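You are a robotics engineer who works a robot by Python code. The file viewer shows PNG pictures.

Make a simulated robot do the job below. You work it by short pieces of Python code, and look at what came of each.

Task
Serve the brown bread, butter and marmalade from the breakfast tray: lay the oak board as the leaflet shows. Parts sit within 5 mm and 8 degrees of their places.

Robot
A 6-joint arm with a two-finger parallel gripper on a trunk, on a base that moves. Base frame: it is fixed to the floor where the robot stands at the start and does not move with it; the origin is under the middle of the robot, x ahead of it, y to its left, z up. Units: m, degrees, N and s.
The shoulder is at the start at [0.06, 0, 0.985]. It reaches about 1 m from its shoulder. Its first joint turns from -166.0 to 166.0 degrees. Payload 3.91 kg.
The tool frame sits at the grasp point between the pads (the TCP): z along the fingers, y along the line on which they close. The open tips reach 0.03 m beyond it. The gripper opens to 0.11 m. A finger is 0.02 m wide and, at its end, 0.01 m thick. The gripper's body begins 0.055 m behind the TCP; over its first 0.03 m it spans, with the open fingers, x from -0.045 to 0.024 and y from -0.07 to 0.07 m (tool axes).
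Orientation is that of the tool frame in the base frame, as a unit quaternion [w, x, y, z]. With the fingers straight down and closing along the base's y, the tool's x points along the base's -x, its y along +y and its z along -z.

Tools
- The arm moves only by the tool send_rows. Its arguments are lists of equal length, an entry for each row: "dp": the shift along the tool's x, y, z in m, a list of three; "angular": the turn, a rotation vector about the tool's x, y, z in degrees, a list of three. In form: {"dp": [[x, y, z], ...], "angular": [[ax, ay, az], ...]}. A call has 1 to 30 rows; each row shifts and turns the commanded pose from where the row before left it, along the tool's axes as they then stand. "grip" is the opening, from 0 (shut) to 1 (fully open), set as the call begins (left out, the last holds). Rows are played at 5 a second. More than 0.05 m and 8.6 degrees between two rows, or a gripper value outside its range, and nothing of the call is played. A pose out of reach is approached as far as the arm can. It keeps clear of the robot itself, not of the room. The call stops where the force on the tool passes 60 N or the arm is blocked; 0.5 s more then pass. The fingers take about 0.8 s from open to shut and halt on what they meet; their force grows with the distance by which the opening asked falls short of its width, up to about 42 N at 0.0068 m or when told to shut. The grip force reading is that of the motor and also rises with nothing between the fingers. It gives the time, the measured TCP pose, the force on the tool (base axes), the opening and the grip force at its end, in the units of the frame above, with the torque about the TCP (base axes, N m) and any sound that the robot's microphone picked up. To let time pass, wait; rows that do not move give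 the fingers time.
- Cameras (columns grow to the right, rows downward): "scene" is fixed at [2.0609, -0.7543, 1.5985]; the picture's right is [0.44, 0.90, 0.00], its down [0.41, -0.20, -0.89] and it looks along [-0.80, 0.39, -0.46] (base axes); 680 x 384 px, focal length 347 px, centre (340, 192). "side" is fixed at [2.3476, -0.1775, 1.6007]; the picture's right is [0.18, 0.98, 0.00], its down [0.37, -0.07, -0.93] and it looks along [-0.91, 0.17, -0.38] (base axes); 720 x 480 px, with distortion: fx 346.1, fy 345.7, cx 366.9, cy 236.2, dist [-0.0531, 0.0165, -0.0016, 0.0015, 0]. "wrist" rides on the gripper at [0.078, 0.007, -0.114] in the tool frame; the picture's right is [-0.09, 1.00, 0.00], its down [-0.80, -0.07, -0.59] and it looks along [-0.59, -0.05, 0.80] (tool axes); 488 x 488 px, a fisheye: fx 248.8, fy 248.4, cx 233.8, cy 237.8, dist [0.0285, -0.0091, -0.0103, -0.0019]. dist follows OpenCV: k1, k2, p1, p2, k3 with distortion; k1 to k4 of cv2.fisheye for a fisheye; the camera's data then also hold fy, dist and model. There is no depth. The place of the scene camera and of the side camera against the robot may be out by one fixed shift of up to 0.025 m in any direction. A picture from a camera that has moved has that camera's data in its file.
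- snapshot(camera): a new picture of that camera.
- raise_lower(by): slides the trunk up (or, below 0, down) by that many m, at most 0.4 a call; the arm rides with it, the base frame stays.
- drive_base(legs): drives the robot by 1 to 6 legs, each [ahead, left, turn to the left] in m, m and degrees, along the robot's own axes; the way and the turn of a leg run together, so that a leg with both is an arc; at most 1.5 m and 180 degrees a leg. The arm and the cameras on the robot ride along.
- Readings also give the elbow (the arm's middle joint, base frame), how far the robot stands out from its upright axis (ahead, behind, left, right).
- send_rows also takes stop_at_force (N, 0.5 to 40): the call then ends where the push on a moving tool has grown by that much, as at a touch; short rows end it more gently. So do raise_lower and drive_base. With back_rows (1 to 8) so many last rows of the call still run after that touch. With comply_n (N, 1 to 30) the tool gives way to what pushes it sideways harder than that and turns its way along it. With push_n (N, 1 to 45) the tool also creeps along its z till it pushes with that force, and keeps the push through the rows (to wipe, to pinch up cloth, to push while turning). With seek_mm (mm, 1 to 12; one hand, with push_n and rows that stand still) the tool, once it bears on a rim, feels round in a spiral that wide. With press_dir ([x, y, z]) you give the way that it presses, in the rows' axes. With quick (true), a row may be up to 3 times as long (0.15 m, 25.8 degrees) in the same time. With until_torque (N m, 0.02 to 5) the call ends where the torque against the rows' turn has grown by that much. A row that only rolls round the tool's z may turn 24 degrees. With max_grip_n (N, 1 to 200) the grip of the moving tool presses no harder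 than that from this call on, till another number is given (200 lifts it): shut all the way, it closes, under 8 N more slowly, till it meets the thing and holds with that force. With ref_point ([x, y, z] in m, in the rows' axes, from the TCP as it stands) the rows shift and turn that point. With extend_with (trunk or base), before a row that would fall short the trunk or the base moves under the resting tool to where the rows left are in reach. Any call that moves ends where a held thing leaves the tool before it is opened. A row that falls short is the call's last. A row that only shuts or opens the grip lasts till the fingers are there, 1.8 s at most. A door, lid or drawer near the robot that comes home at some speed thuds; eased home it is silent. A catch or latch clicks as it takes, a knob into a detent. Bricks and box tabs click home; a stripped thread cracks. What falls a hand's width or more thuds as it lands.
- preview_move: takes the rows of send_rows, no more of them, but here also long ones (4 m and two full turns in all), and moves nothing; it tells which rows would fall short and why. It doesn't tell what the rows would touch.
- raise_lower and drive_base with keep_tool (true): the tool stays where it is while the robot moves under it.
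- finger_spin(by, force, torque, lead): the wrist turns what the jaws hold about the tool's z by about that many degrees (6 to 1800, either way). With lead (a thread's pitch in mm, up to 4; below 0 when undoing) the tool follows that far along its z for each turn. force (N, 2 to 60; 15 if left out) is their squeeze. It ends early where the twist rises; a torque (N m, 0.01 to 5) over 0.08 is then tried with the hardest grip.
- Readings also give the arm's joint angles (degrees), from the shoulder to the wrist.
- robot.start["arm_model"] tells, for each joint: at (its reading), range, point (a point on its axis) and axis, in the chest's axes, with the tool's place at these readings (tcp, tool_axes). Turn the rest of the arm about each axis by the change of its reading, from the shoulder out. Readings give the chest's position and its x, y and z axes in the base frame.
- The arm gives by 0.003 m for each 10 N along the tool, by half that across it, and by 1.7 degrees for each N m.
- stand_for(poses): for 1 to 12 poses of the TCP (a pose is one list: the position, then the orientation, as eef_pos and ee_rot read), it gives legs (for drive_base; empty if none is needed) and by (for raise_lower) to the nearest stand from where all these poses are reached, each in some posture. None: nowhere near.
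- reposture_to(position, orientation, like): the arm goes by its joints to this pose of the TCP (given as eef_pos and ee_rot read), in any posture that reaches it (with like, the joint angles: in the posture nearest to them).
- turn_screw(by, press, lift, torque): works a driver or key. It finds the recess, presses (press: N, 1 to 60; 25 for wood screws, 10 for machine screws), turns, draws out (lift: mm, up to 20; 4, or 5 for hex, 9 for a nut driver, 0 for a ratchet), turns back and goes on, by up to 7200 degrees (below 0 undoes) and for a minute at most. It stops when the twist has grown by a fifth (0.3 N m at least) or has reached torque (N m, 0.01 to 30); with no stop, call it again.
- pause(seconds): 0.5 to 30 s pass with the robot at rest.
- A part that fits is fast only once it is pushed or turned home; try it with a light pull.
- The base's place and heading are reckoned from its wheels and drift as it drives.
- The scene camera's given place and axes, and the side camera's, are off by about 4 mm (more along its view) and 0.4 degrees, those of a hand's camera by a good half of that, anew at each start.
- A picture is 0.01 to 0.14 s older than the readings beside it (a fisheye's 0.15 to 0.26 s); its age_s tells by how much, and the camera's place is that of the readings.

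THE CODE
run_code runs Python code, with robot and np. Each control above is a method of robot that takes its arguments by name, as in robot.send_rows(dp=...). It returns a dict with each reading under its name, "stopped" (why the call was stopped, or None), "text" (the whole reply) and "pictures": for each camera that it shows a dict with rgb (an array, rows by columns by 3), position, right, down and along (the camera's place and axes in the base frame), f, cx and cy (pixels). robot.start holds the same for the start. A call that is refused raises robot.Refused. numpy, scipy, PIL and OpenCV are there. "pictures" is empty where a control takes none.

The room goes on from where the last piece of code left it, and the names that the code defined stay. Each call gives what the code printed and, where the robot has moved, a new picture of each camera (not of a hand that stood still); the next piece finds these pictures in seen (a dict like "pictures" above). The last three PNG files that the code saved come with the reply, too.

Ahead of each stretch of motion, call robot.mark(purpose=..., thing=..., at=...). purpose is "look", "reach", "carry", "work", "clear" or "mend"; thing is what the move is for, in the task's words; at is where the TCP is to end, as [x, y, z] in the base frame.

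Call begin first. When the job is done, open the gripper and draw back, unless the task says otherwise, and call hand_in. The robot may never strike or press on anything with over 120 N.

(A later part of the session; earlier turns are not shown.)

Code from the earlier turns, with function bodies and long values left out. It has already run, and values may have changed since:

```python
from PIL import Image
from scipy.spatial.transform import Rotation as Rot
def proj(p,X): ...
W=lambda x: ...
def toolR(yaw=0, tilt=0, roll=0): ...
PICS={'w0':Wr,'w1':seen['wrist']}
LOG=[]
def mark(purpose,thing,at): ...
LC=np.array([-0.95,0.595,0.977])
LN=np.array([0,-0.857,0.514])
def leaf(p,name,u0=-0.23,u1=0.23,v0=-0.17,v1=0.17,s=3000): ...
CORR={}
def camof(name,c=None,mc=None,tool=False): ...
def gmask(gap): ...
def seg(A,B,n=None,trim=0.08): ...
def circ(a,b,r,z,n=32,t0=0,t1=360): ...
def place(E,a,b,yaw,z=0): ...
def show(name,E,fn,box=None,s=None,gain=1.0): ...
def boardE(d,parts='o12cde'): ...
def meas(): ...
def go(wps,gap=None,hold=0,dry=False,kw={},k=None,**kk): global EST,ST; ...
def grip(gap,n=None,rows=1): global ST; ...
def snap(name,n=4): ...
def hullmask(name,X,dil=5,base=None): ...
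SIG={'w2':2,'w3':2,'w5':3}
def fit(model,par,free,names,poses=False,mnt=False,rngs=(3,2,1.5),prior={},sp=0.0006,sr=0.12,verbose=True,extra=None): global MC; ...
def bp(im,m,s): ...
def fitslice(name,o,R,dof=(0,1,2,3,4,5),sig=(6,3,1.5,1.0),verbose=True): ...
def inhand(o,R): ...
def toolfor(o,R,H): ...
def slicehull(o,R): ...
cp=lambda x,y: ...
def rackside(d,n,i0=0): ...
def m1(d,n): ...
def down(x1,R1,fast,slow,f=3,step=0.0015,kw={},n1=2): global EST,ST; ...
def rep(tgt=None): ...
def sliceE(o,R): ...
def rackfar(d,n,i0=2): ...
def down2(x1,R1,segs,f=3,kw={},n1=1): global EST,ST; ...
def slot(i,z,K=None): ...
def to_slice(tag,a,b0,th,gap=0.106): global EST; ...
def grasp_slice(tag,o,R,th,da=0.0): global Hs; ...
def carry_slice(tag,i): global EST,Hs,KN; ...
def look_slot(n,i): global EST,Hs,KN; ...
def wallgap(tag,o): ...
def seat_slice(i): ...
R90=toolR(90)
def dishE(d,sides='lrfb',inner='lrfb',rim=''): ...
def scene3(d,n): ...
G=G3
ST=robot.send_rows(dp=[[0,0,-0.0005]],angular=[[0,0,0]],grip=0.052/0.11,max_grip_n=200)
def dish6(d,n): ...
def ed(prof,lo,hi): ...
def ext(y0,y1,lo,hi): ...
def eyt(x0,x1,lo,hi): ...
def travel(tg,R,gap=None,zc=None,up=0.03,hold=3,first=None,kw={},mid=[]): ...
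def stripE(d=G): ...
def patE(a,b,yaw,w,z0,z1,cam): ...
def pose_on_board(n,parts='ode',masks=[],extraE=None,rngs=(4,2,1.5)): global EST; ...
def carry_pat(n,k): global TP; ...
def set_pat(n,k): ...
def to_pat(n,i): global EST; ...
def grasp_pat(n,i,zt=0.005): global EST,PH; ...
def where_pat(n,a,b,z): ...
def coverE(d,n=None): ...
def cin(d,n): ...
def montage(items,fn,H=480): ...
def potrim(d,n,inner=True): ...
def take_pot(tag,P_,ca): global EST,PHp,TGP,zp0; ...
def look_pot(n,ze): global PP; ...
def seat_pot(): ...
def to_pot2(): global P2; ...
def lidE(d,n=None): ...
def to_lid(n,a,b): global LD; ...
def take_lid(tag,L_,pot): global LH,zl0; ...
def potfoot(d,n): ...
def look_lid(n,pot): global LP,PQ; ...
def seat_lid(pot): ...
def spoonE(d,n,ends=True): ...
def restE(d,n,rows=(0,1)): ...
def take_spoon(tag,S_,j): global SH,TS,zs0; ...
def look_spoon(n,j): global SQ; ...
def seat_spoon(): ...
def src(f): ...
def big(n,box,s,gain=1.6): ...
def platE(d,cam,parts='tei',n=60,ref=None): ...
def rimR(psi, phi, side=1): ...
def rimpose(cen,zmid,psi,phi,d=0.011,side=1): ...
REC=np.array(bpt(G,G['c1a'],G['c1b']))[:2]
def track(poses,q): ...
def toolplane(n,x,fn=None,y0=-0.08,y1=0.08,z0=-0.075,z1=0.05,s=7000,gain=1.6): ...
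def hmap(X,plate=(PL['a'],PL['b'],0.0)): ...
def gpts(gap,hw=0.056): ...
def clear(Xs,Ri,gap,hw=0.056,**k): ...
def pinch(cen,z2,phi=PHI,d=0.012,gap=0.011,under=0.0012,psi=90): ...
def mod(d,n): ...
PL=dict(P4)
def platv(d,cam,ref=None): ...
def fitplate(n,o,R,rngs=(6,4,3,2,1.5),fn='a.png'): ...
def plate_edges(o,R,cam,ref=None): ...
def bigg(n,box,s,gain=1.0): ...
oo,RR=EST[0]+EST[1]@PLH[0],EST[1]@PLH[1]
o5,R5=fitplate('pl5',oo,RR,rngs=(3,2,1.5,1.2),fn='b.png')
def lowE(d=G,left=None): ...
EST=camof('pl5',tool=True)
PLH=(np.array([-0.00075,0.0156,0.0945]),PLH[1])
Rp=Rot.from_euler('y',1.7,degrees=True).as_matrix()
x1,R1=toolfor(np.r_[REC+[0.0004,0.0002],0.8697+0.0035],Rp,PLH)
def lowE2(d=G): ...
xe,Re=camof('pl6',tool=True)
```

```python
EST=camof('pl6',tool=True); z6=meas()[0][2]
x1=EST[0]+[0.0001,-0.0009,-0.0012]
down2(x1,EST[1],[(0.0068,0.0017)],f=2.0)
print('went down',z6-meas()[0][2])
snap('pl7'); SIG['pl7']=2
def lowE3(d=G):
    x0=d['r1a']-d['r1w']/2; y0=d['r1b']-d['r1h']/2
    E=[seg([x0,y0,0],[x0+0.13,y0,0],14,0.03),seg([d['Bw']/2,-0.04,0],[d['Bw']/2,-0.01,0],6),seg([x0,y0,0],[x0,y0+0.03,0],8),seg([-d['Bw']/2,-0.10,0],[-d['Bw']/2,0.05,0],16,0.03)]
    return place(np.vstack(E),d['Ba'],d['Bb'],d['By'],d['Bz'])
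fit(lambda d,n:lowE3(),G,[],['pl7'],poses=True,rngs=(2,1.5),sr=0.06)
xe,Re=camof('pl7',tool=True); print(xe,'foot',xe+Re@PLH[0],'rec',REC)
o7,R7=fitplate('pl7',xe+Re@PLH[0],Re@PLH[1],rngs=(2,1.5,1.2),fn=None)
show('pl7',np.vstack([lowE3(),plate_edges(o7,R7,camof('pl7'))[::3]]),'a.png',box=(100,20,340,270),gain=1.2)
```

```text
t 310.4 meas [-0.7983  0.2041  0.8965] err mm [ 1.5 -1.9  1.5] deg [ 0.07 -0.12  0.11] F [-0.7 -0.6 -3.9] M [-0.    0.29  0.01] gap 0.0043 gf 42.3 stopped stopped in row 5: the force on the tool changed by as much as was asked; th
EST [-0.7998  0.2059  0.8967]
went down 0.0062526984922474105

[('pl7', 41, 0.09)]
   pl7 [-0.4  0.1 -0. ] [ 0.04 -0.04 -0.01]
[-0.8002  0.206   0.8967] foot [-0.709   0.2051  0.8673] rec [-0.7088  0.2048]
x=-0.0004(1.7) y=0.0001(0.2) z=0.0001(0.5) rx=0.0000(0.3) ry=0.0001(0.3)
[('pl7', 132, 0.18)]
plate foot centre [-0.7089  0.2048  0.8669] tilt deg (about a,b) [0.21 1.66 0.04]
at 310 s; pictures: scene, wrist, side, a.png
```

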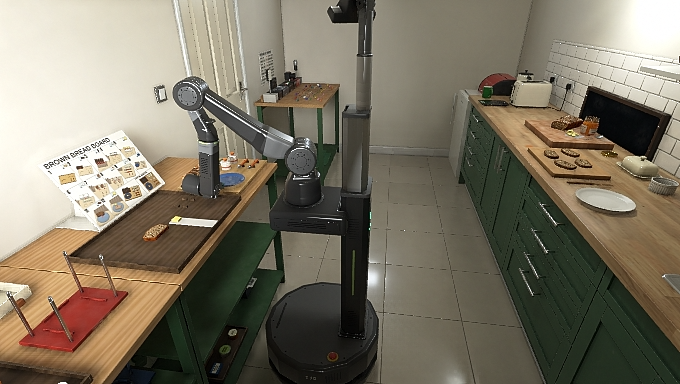

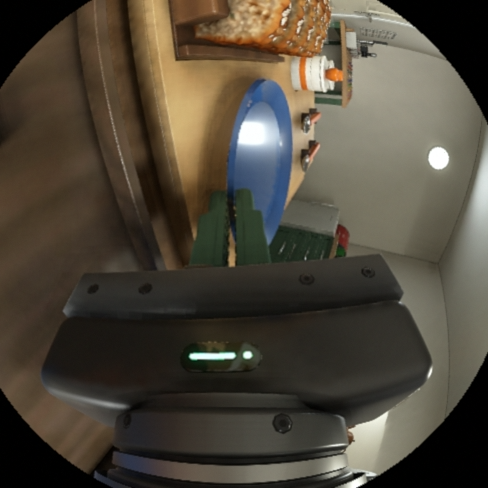

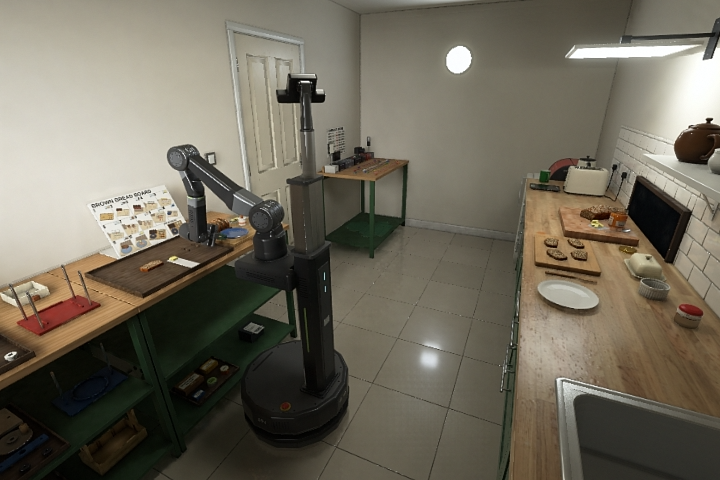

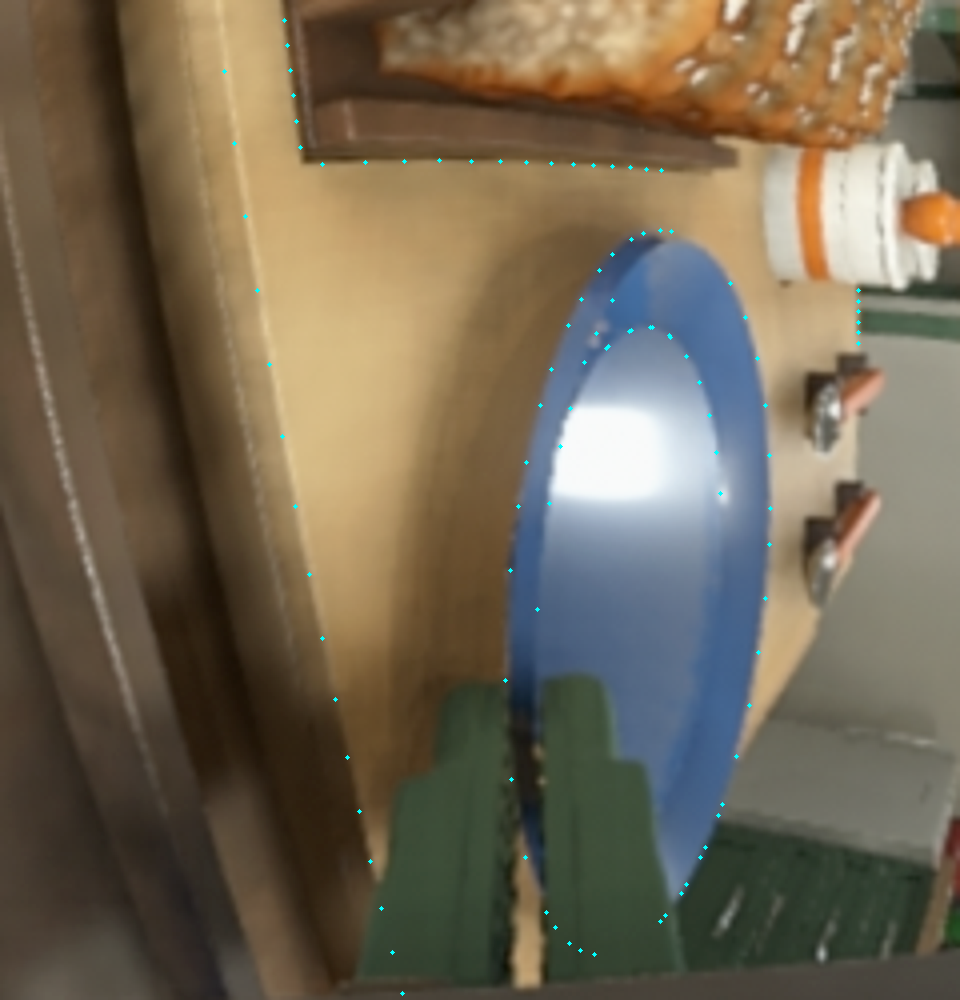

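```python
EST=camof('pl7',tool=True); x,R=EST
mark('clear','plate',x+[-0.035,0,0.016])
grip(0.0085,n=200,rows=2)
print(ST['finger_gap'])
go([(x+[-0.007,0,0.0002],R,0.002),(x+[-0.017,0,0.0012],R,0.004),(x+[-0.035,0,0.016],R)],v=0.007,hold=3,kw=dict(stop_at_force=6))
snap('pl8'); SIG['pl8']=2
fit(lambda d,n:lowE3(),G,[],['pl8'],poses=True,rngs=(3,2,1.5),sr=0.06)
o8,R8=fitplate('pl8',np.r_[REC,0.8637],np.eye(3),rngs=(4,3,2,1.5,1.2),fn=None)
show('pl8',np.vstack([lowE3(),plate_edges(o8,R8,camof('pl8'))[::3]]),'a.png',box=(100,20,340,270),gain=1.2)
```

```text
t 311.4 meas [-0.7978  0.2043  0.8963] err mm [ 2.4 -1.7 -0.4] deg [ 0.06 -0.21  0.22] F [ 1.5 -0.8  1.2] M [-0.02 -0.05 -0.03] gap 0.0083 gf 0.1 stopped 
   > mean force: [-1.18, 1.16, 0.9]
0.0083
t 312.5 meas [-0.8035  0.2038  0.896 ] err mm [ 31.7  -2.2 -16.7] deg [-0.02 -0.38 -0.05] F [-2.2 -2.   3.1] M [ 0.01 -0.03  0.  ] gap 0.0083 gf 0.1 stopped stopped in row 2: the force on the tool changed by as much as was asked; th

[('pl8', 40, 0.09)]
   pl8 [-0.1 -0.1  0.3] [ 0.04 -0.03 -0.02]
x=0.0001(0.8) y=-0.0000(0.2) z=-0.0000(0.3) rx=-0.0000(0.2) ry=-0.0000(0.2)
[('pl8', 141, 0.24)]
plate foot centre [-0.7047  0.2022  0.8628] tilt deg (about a,b) [-0.09  0.58 -0.  ]
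at 312 s; pictures: scene, wrist, side, a.png
```

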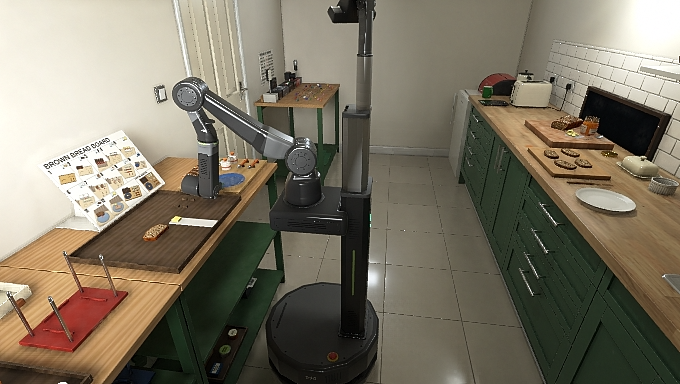

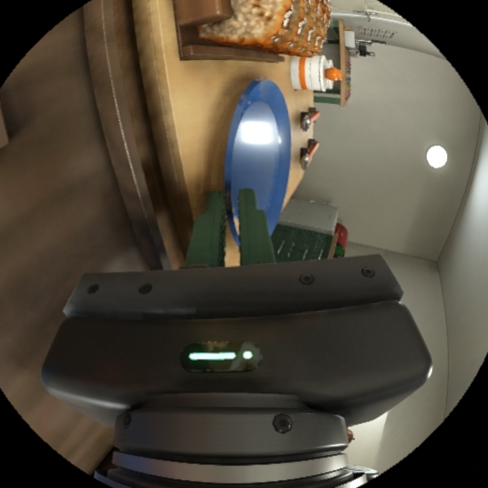

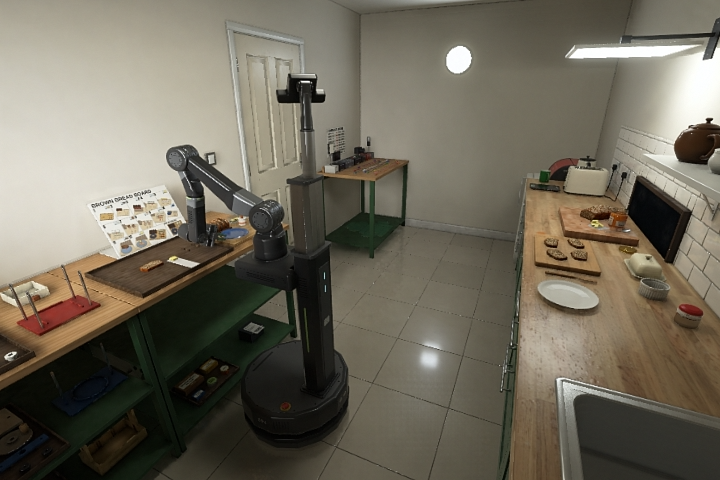

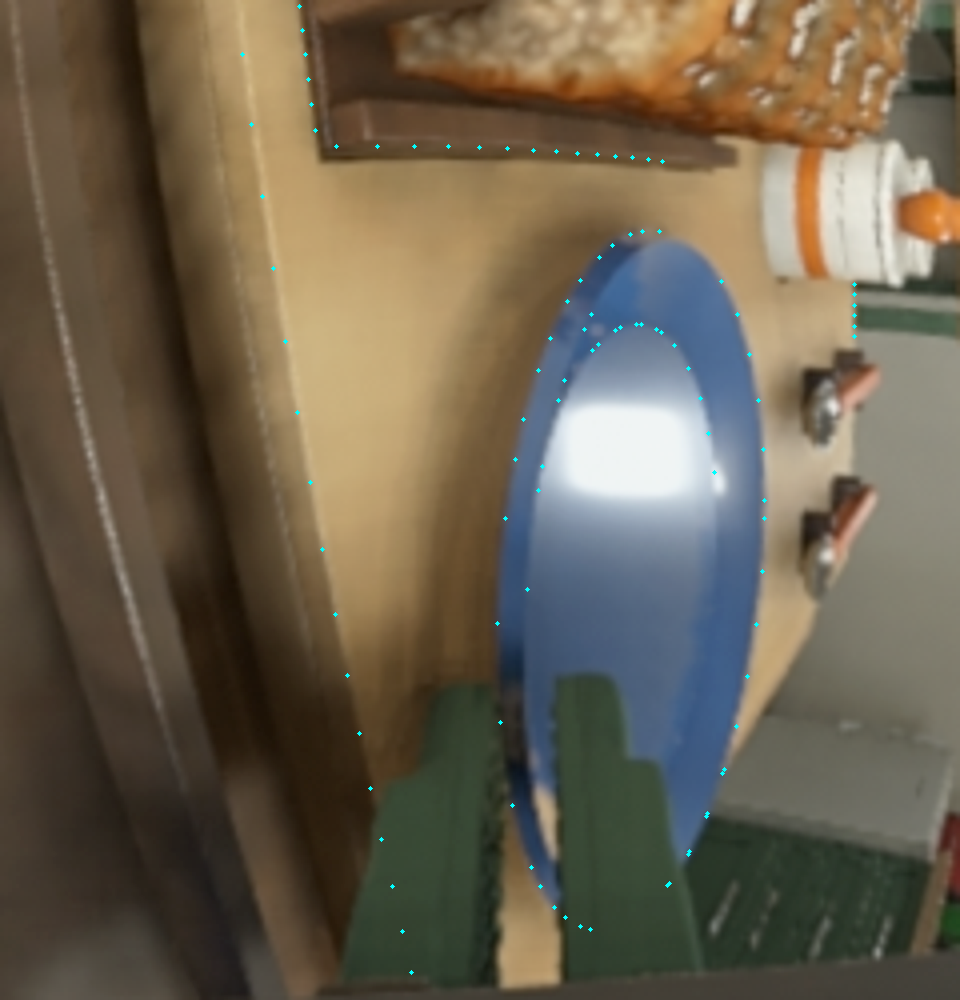

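```python
EST=(meas()[0]+[-0.0019,0.0019,0.0002],meas()[1]); x,R=EST
go([(x+[-0.004,0,0.0016],R,0.001),(x+[-0.012,0,0.0035],R,0.003),(x+[-0.03,0,0.016],R)],v=0.007,hold=3,kw=dict(stop_at_force=8),k=0.0)
if ST['stopped'] or True: EST=(meas()[0]+[-0.0012,0.0015,0.0002],meas()[1])
snap('pl9'); SIG['pl9']=2
fit(lambda d,n:lowE3(),G,[],['pl9'],poses=True,rngs=(3,2,1.5),sr=0.06)
o8,R8=fitplate('pl9',np.r_[REC,0.8637],np.eye(3),rngs=(4,3,2,1.5,1.2),fn=None)
show('pl9',np.vstack([lowE3(),plate_edges(o8,R8,camof('pl9'))[::3]]),'a.png',box=(100,20,340,270),gain=1.2)
```

```text
t 314.6 meas [-0.8326  0.2045  0.912 ] err mm [ 2.8 -1.2 -0.2] deg [-0.12  0.46 -0.  ] F [-0.  -0.1 -0.4] M [-0.    0.02  0.01] gap 0.0086 gf 0.1 stopped 
   > mean force: [-0.43, 0.16, 0.08]

[('pl9', 41, 0.07)]
   pl9 [ 0.5 -0.2  0.2] [ 0.02  0.02 -0.02]
x=-0.0004(1.2) y=0.0001(0.2) z=0.0002(0.5) rx=0.0000(0.2) ry=0.0001(0.3)
[('pl9', 141, 0.16)]
plate foot centre [-0.7042  0.2046  0.862 ] tilt deg (about a,b) [-0.02 -0.17  0.  ]
at 315 s; pictures: scene, wrist, side, a.png
```

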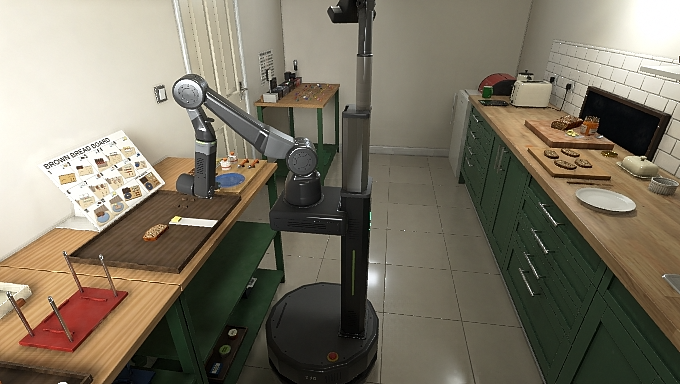

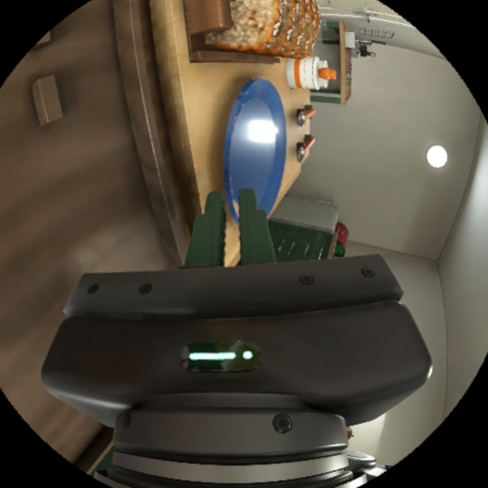

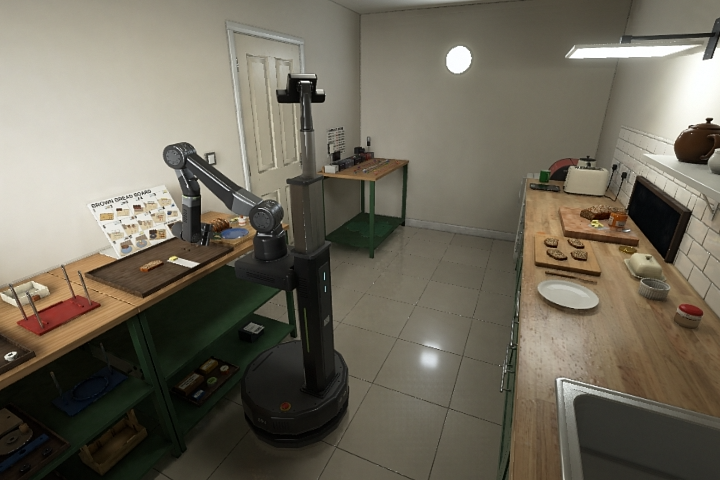

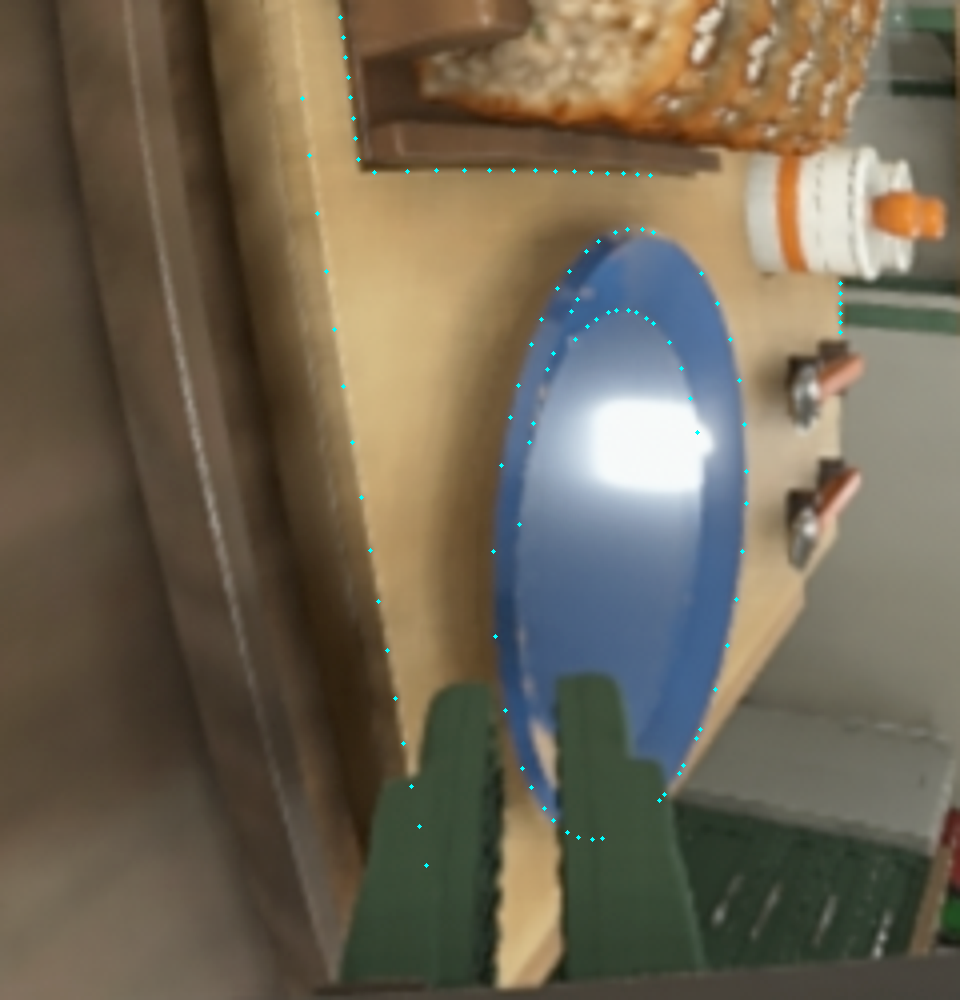

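```python
up=np.cross(LN,[1,0,0]); up*=np.sign(up[2]); res=[]
for n in PICS:
    try: c=camof(n)
    except Exception as e: continue
    for (u,v) in [(0.15,-0.1)]:
        X=LC+np.array([u,0,0])+v*up; P_=proj(c,W(np.array([X,X+[0.01,0,0],X+0.01*up])))
        m=gmask(PICS[n]['st']['finger_gap']); ij=P_[0].round().astype(int)
        if 0<ij[0]<487 and 0<ij[1]<487 and (m[ij[1],ij[0]] or True):
            A=P_[1:]-P_[0]; res.append((round(np.linalg.svd(A)[1][1],1),n,int(m[ij[1],ij[0]]),ij))
print(sorted(res,key=lambda r:-r[0])[:25])
leaf(camof('w1'),'a.png'); leaf(camof('w2'),'b.png'); leaf(camof('w3'),'c.png');
```

```text
[(np.float64(11.8), 'p2a', 1, array([ 91, 109])), (np.float64(10.4), 'l2a', 1, array([ 17, 138])), (np.float64(10.2), 'p1a', 0, array([76, 24])), (np.float64(8.5), 'w4', 1, array([160,  51])), (np.float64(8.0), 'w9', 0, array([324, 352])), (np.float64(7.8), 'w8', 0, array([324, 338])), (np.float64(7.6), 'l1a', 0, array([ 4, 61])), (np.float64(6.8), 's1d', 1, array([ 47, 204])), (np.float64(6.6), 's1c', 1, array([ 49, 196])), (np.float64(6.0), 's2c', 1, array([ 65, 202])), (np.float64(5.1), 's3c', 1, array([ 82, 207])), (np.float64(5.1), 's3d', 1, array([ 80, 215])), (np.float64(4.8), 'w2', 0, array([264, 300])), (np.float64(4.6), 's4c', 1, array([ 93, 214])), (np.float64(4.4), 's2b', 0, array([ 12, 459])), (np.float64(4.3), 'p1c', 0, array([ 88, 356])), (np.float64(4.2), 'l1c', 0, array([ 94, 341])), (np.float64(4.0), 'w3', 0, array([260, 262])), (np.float64(3.9), 'b3c', 0, array([132, 367])), (np.float64(3.8), 's5c', 1, array([103, 206])), (np.float64(3.7), 'n1c', 0, array([ 73, 370])), (np.float64(3.7), 'n1d', 0, array([ 72, 375])), (np.float64(3.7), 'n2c', 0, array([ 54, 366])), (np.float64(3.7), 'n2d', 0, array([ 52, 370])), (np.float64(3.4), 'd5',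 0, array([139, 383]))]
Traceback (most recent call last):
  File "code113", line 11, in <module>
    leaf(camof('w1'),'a.png'); leaf(camof('w2'),'b.png'); leaf(camof('w3'),'c.png');
         ~~~~~^^^^^^
  File "code15", line 10, in camof
    if 'tp' not in p: p['tp']=toolpose(p)
                              ~~~~~~~~^^^
  File "code15", line 4, in toolpose
    x,R=cur(p['st']); Rc=TR.T@camR(p)@MR.T; xc=T(p['position'])-Rc@MT
            ~^^^^^^
KeyError: 'st'
at 315 s; pictures: none, as the robot has not moved
```

```python
leaf(camof('w4'),'a.png'); leaf(camof('p2a'),'b.png',u0=-0.05,u1=0.23,v0=-0.17,v1=0.05,s=4500); leaf(camof('s1d'),'c.png',u0=-0.05,u1=0.23,v0=-0.17,v1=0.05,s=4500);
```

```text
at 315 s; pictures: a.png, b.png, c.png
```

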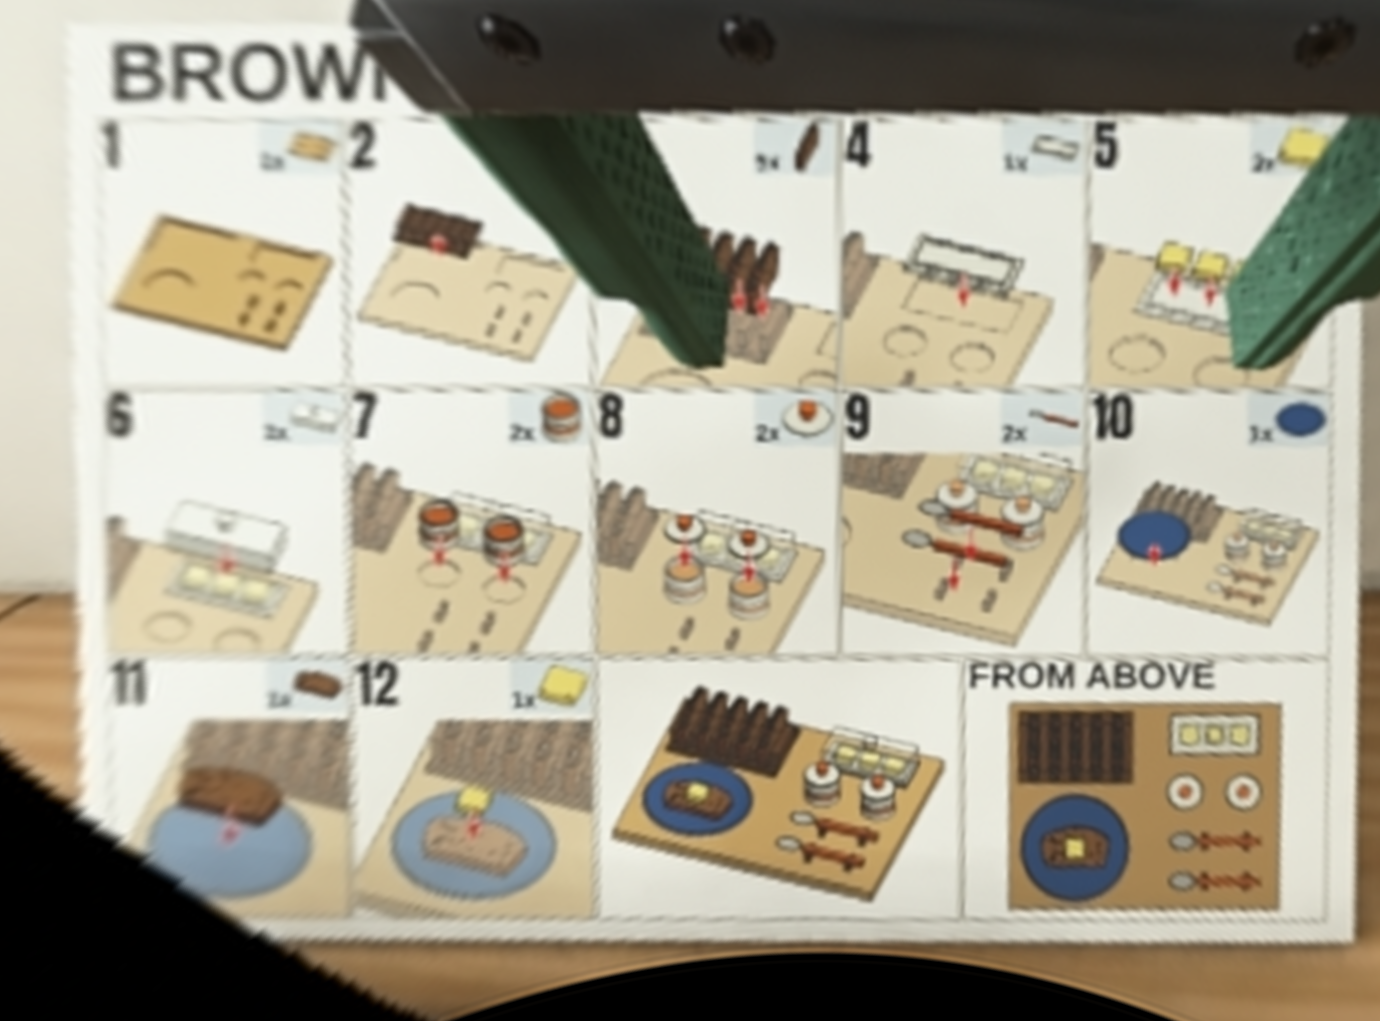

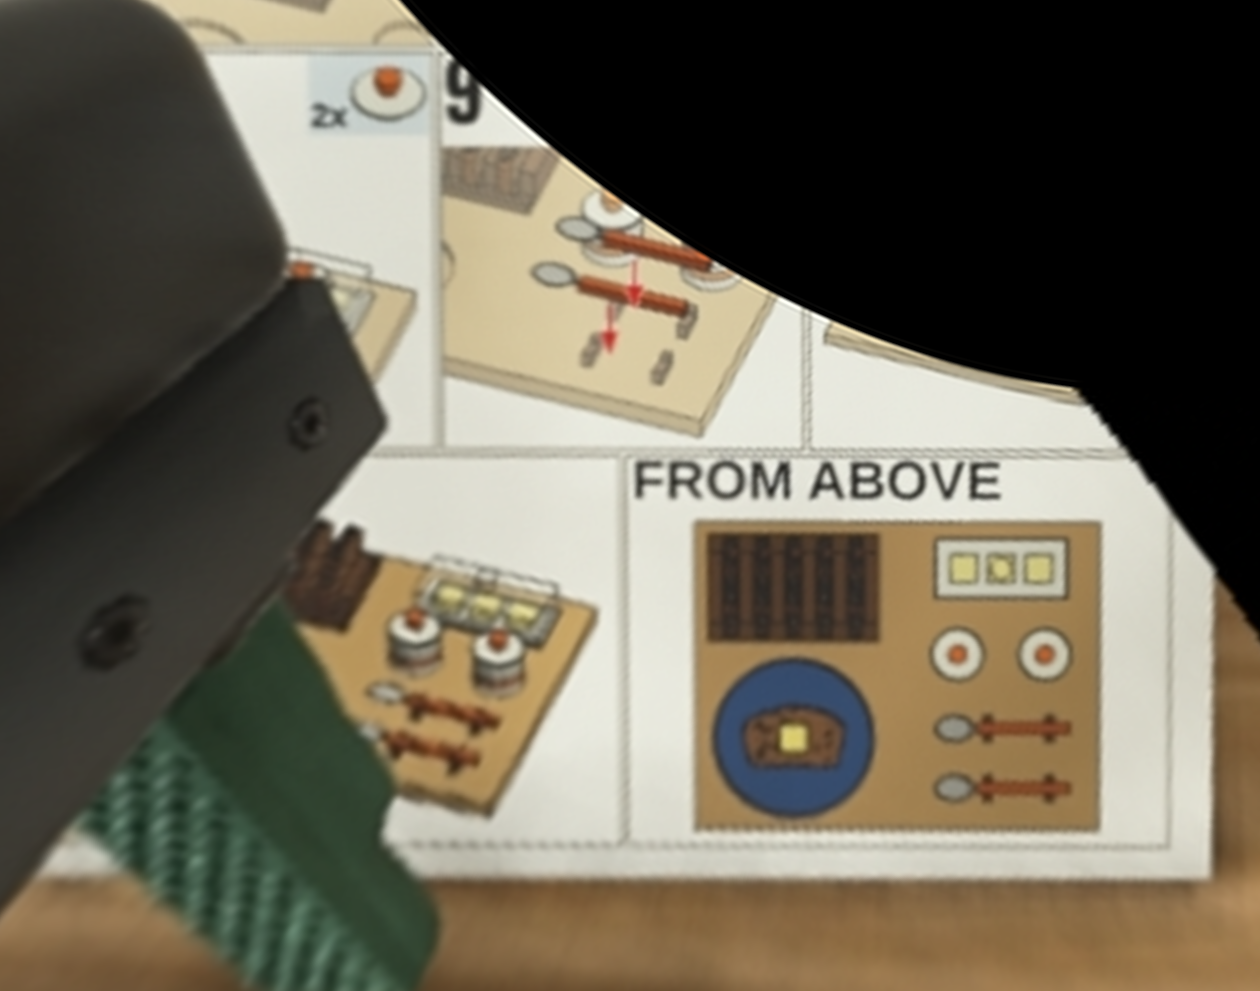

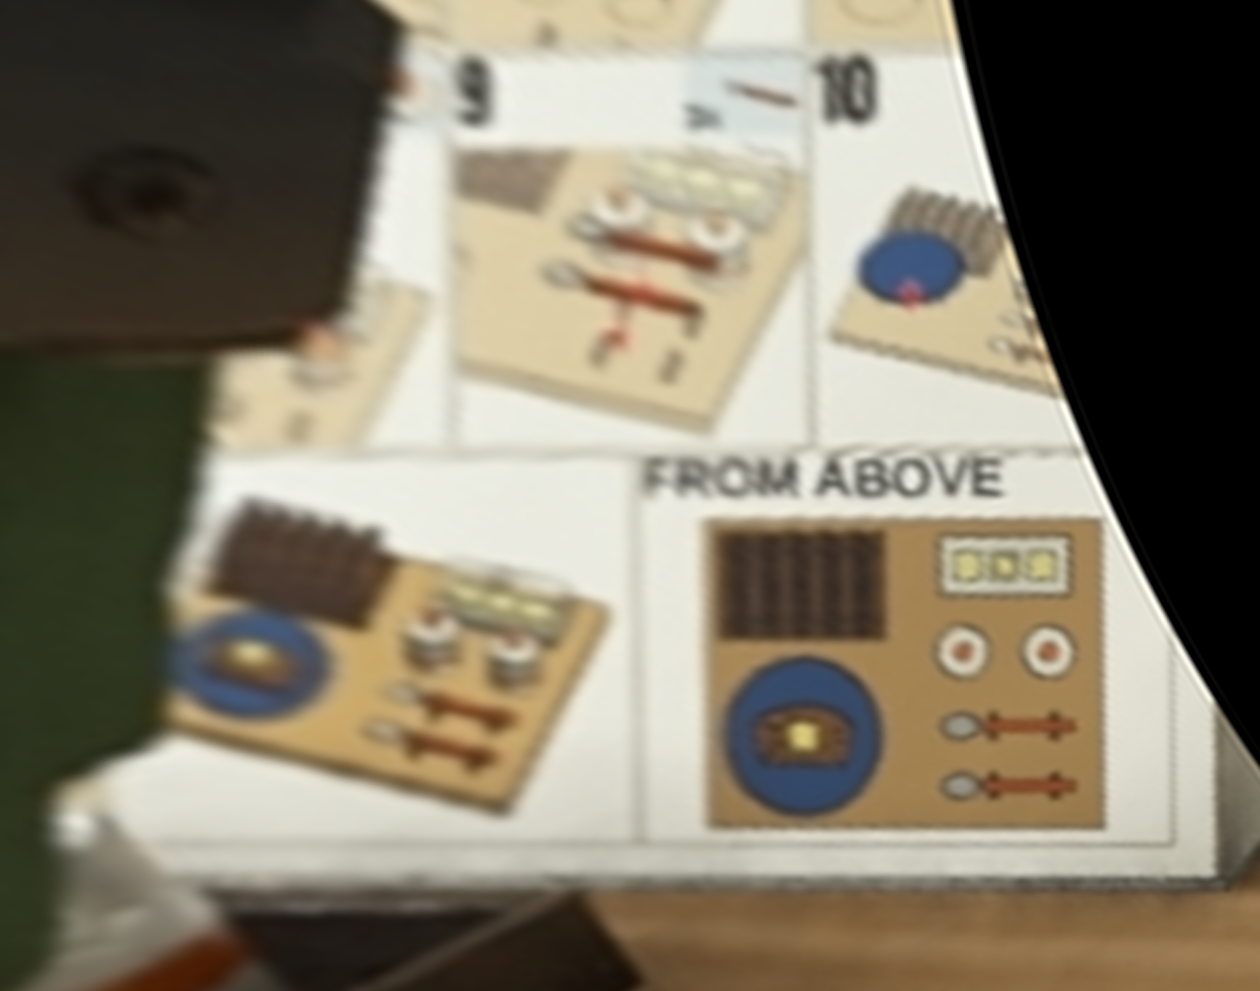

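```python
EST=camof('pl9',tool=True); x,R=EST
tg=np.array([-1.1443,0.298,0.925])
WP=[(x+[-0.03,0.003,0.035],None,0.03),([tg[0]+0.05,tg[1]-0.015,0.968],R90,0.05),(tg,R90)]
Xs,Ri,Q=go(WP,dry=True); clear(Xs,Ri,0.08,hw=0.07,plate=(REC[0],REC[1],0.0057))
mark('reach','slice of brown bread',[tg[0],tg[1],0.891])
go(WP,gap=0.08,hold=3,kw=dict(max_grip_n=200))
snap('s6a')
o6,R6=fitslice('s6a',np.array([-1.1443,0.270,0.869]),np.eye(3),dof=(0,1,2,5))
show('s6a',sliceE(o6,R6),'a.png',box=(100,60,370,280),gain=1.2)
```

```text
rows 17 max err 0.0 max step [2. 3. 3. 7. 5. 5.] min [ -31.   47.   76.  -67.   50. -104.] max [-17.  61. 107.   0.  69. -59.] end [-31.  54.  76.   0.  50. -59.]
finger [-19, -11, 15, 26, 32, 35, 39, 43, 47, 52, 57, 62, 68, 71, 57, 45, 44, 36]
body   [17, 26, 41, 56, 67, 75, 84, 81, 103, 113, 124, 121, 136, 141, 142, 130, 116, 108]
t 318.7 meas [-1.1436  0.2961  0.9245] err mm [ 0.7 -1.9 -0.5] deg [ 0.   -0.31  0.12] F [-0.4  0.3  0. ] M [ 0.   -0.04  0.01] gap 0.0803 gf 0.0 stopped 
   > mean force: [0.07, 0.32, 0.0]
s6a slice base mid [-1.1445  0.2697  0.8705] rot vs guess (slice axes) [ 0.    0.   -0.23] ncc 0.99 seen 1.00
at 319 s; pictures: scene, wrist, side, a.png
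```

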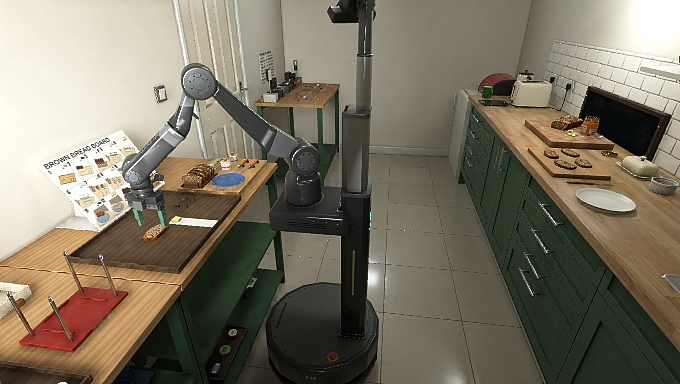

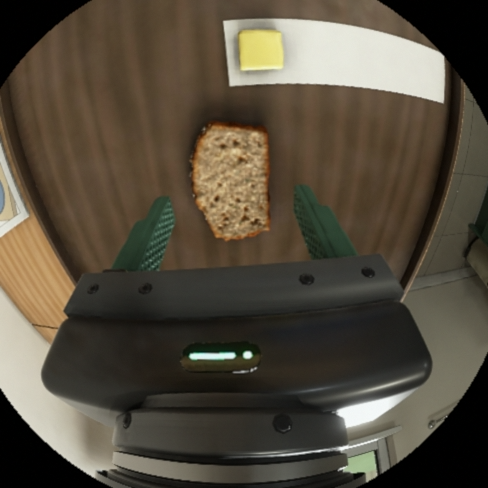

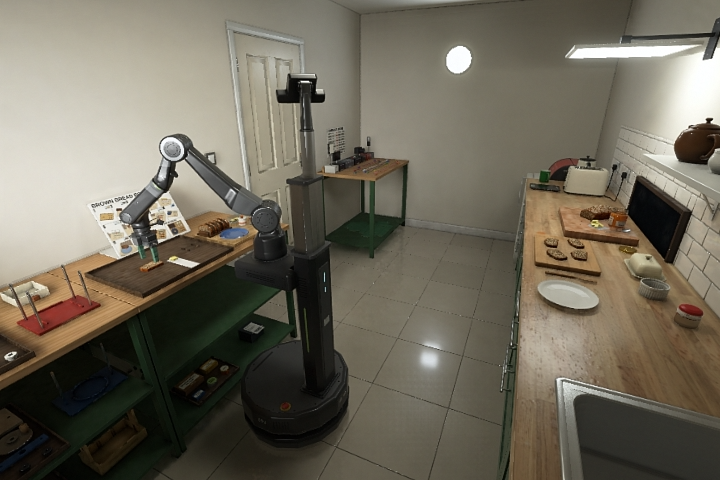

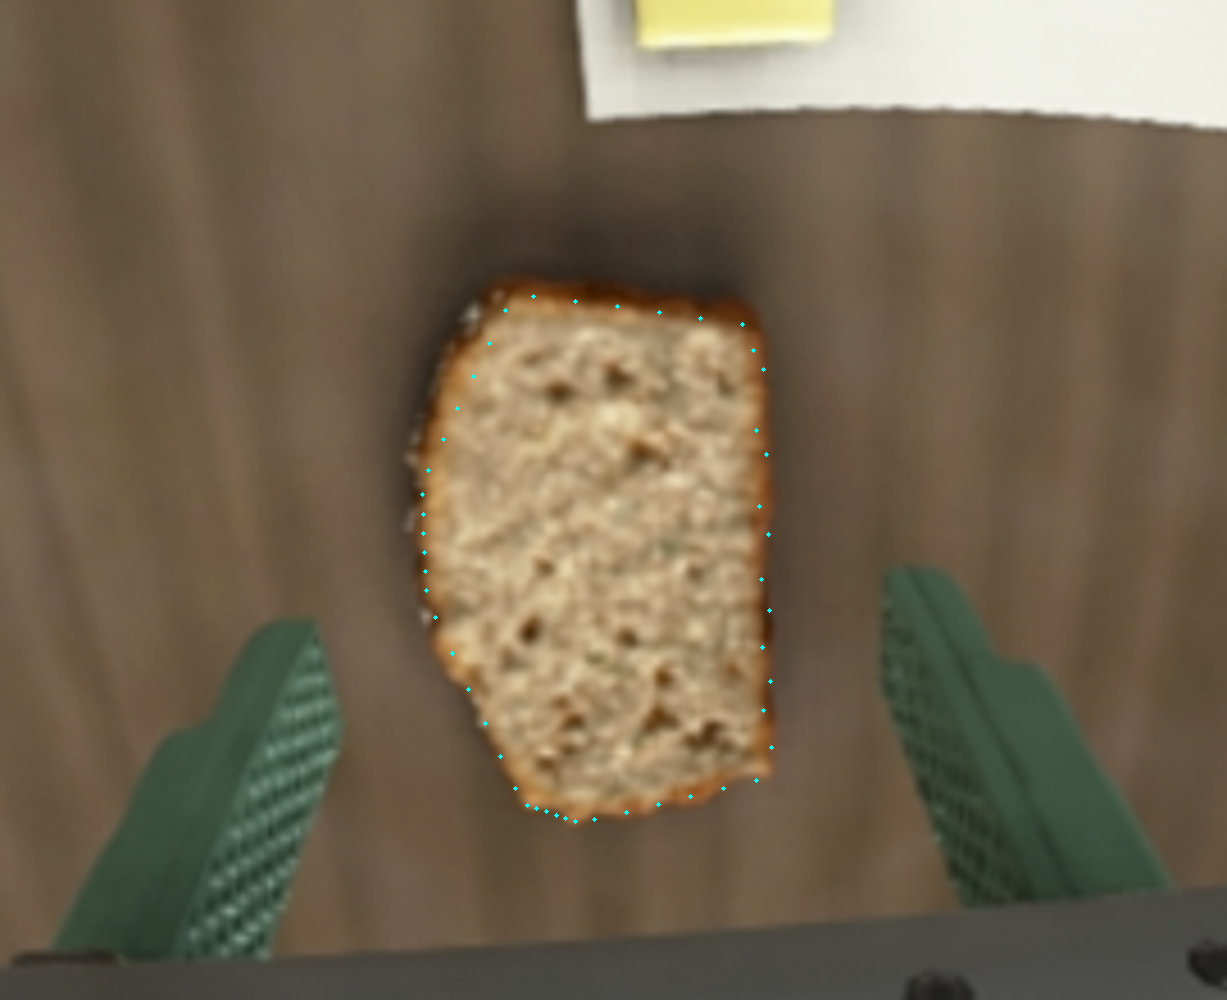

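```python
print(LOG[-1][-400:])
tg=np.array([o6[0],o6[1]+0.0283,0.8912]); Rg=toolR(90-0.23)
go([(tg+[0,0,0.016],Rg,0.005),(tg,Rg)],gap=0.07,kw=dict(stop_at_force=4),k=0.3)
if not ST['stopped']:
    grip(0,n=12,rows=2)
    snap('s6b')
    o6b,R6b=fitslice('s6b',o6,R6,dof=(0,1,2,5))
    SH6=inhand(o6b,R6b); print(SH6[0])
```

```text
[-31.2, 53.5, 0.0, 76.8, -0.2, 49.9, -58.4]
elbow: [0.8563, -0.6434, 1.4018]
joints allow a turn about the tool's z of: [230.0, -110.0]
trunk travel left (down, up): [-0.52, 0.02]
robot x, y, heading: [0.9047, -0.2824, -123.7]
stands out: [0.629, 0.28, 0.346, 0.28]
chest position: [0.9065, -0.2816, 1.1046]
chest axes: [[-0.5565, -0.8308, -0.0014], [0.8308, -0.5565, -0.001], [0.0001, -0.0017, 1.0]]
t 320.5 meas [-1.1443  0.2973  0.89  ] err mm [ 0.2 -0.8 -1.2] deg [ 0.04 -0.04  0.03] F [ 0.1 -0.3 -0.5] M [-0.01 -0.02 -0.01] gap 0.0702 gf 0.1 stopped 
t 322.2 meas [-1.1434  0.2977  0.891 ] err mm [ 1.1 -0.1  0.1] deg [-0.09  0.2  -0.  ] F [-1.3 -0.3  1.8] M [-0.09  0.08 -0.01] gap 0.0564 gf 11.6 stopped 
   > mean force: [0.06, 0.16, 0.26]
s6b slice base mid [-1.1454  0.2697  0.8693] rot vs guess (slice axes) [0.   0.   0.08] ncc 0.98 seen 0.97
[-0.0009  0.0281  0.0215]
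at 322 s; pictures: scene, wrist, side
```

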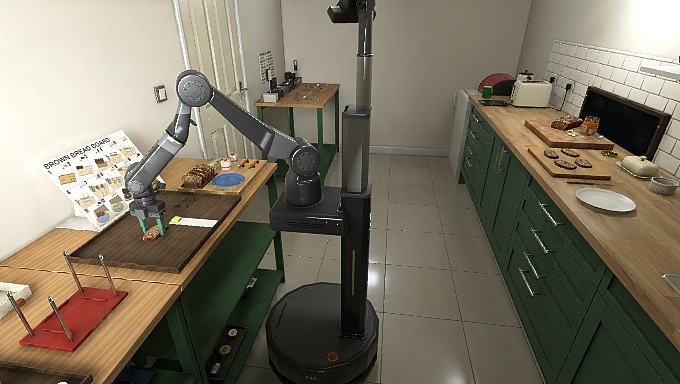

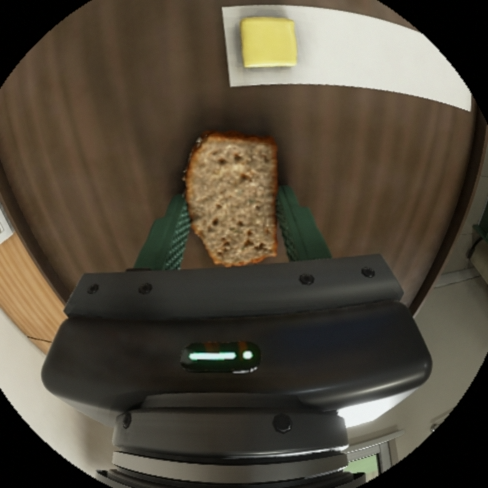

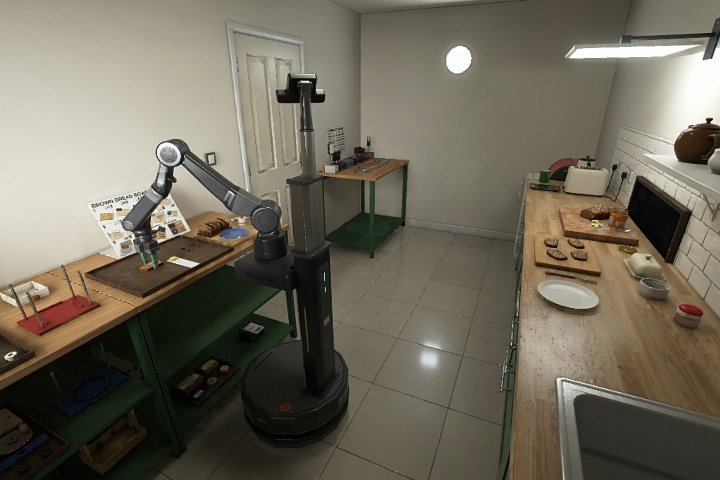

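```python
ZW=PL['z3']+0.0057
xs,Rs=toolfor(np.array([REC[0],REC[1]-0.027,ZW+0.0115]),np.eye(3),SH6); print(xs)
x=EST[0]; xh=xs+[0,0,0.012]
WP=[(x+[0,0,0.025],EST[1],0.012),(x+[0.03,-0.012,0.058],None,0.04),([xh[0]-0.04,xh[1]+0.003,0.95],Rs,0.04),(xh,Rs)]
Xs,Ri,Q=go(WP,dry=True); clear(Xs,Ri,0.0564,hw=0.07,plate=(REC[0],REC[1],0.0057))
sp=np.array([[a,b,-0.033] for a in (-.05,0,.05) for b in (-.03,0,.03)])
cl=[((x_+sp)[:,2]-hmap(x_+sp,plate=(REC[0],REC[1],0.0057))).min() for x_ in Xs]; print((np.array(cl)*1000).round())
if min(cl[3:])>0.008:
    mark('carry','slice of brown bread',xs)
    go(WP,hold=3)
    snap('s6c'); SIG['s6c']=3
    show('s6c',np.vstack([boardE(G,'o12de'),plate_edges(np.r_[REC,0.8637],np.eye(3),camof('s6c'))[::3]]),'a.png',box=(20,0,470,290),gain=1.2)
```

```text
[-0.7079  0.2059  0.9077]
rows 13 max err 0.0 max step [6. 4. 5. 0. 2. 6.] min [ -31.   41.   76.    0.   38. -108.] max [ 18.  57.  98.   0.  50. -59.] end [  18.   46.   95.    0.   38. -108.]
finger [-11, 9, 38, 60, 60, 60, 51, 61, 61, 50, 35, 34, 22, 15]
body   [74, 94, 123, 132, 133, 133, 136, 137, 132, 135, 120, 110, 98, 91]
[-14.   6.  35.  44.  45.  45.  48.  58.  58.  35.  33.  31.  14.  11.]
t 326.1 meas [-0.7077  0.2072  0.917 ] err mm [ 0.2  1.3 -2.6] deg [ 0.05  0.14 -0.12] F [ 0.6 -0.5  0.2] M [-0.01  0.   -0.01] gap 0.0564 gf 12.0 stopped 
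   > mean force: [0.08, 0.18, -0.44]
at 326 s; pictures: scene, wrist, side, a.png
```

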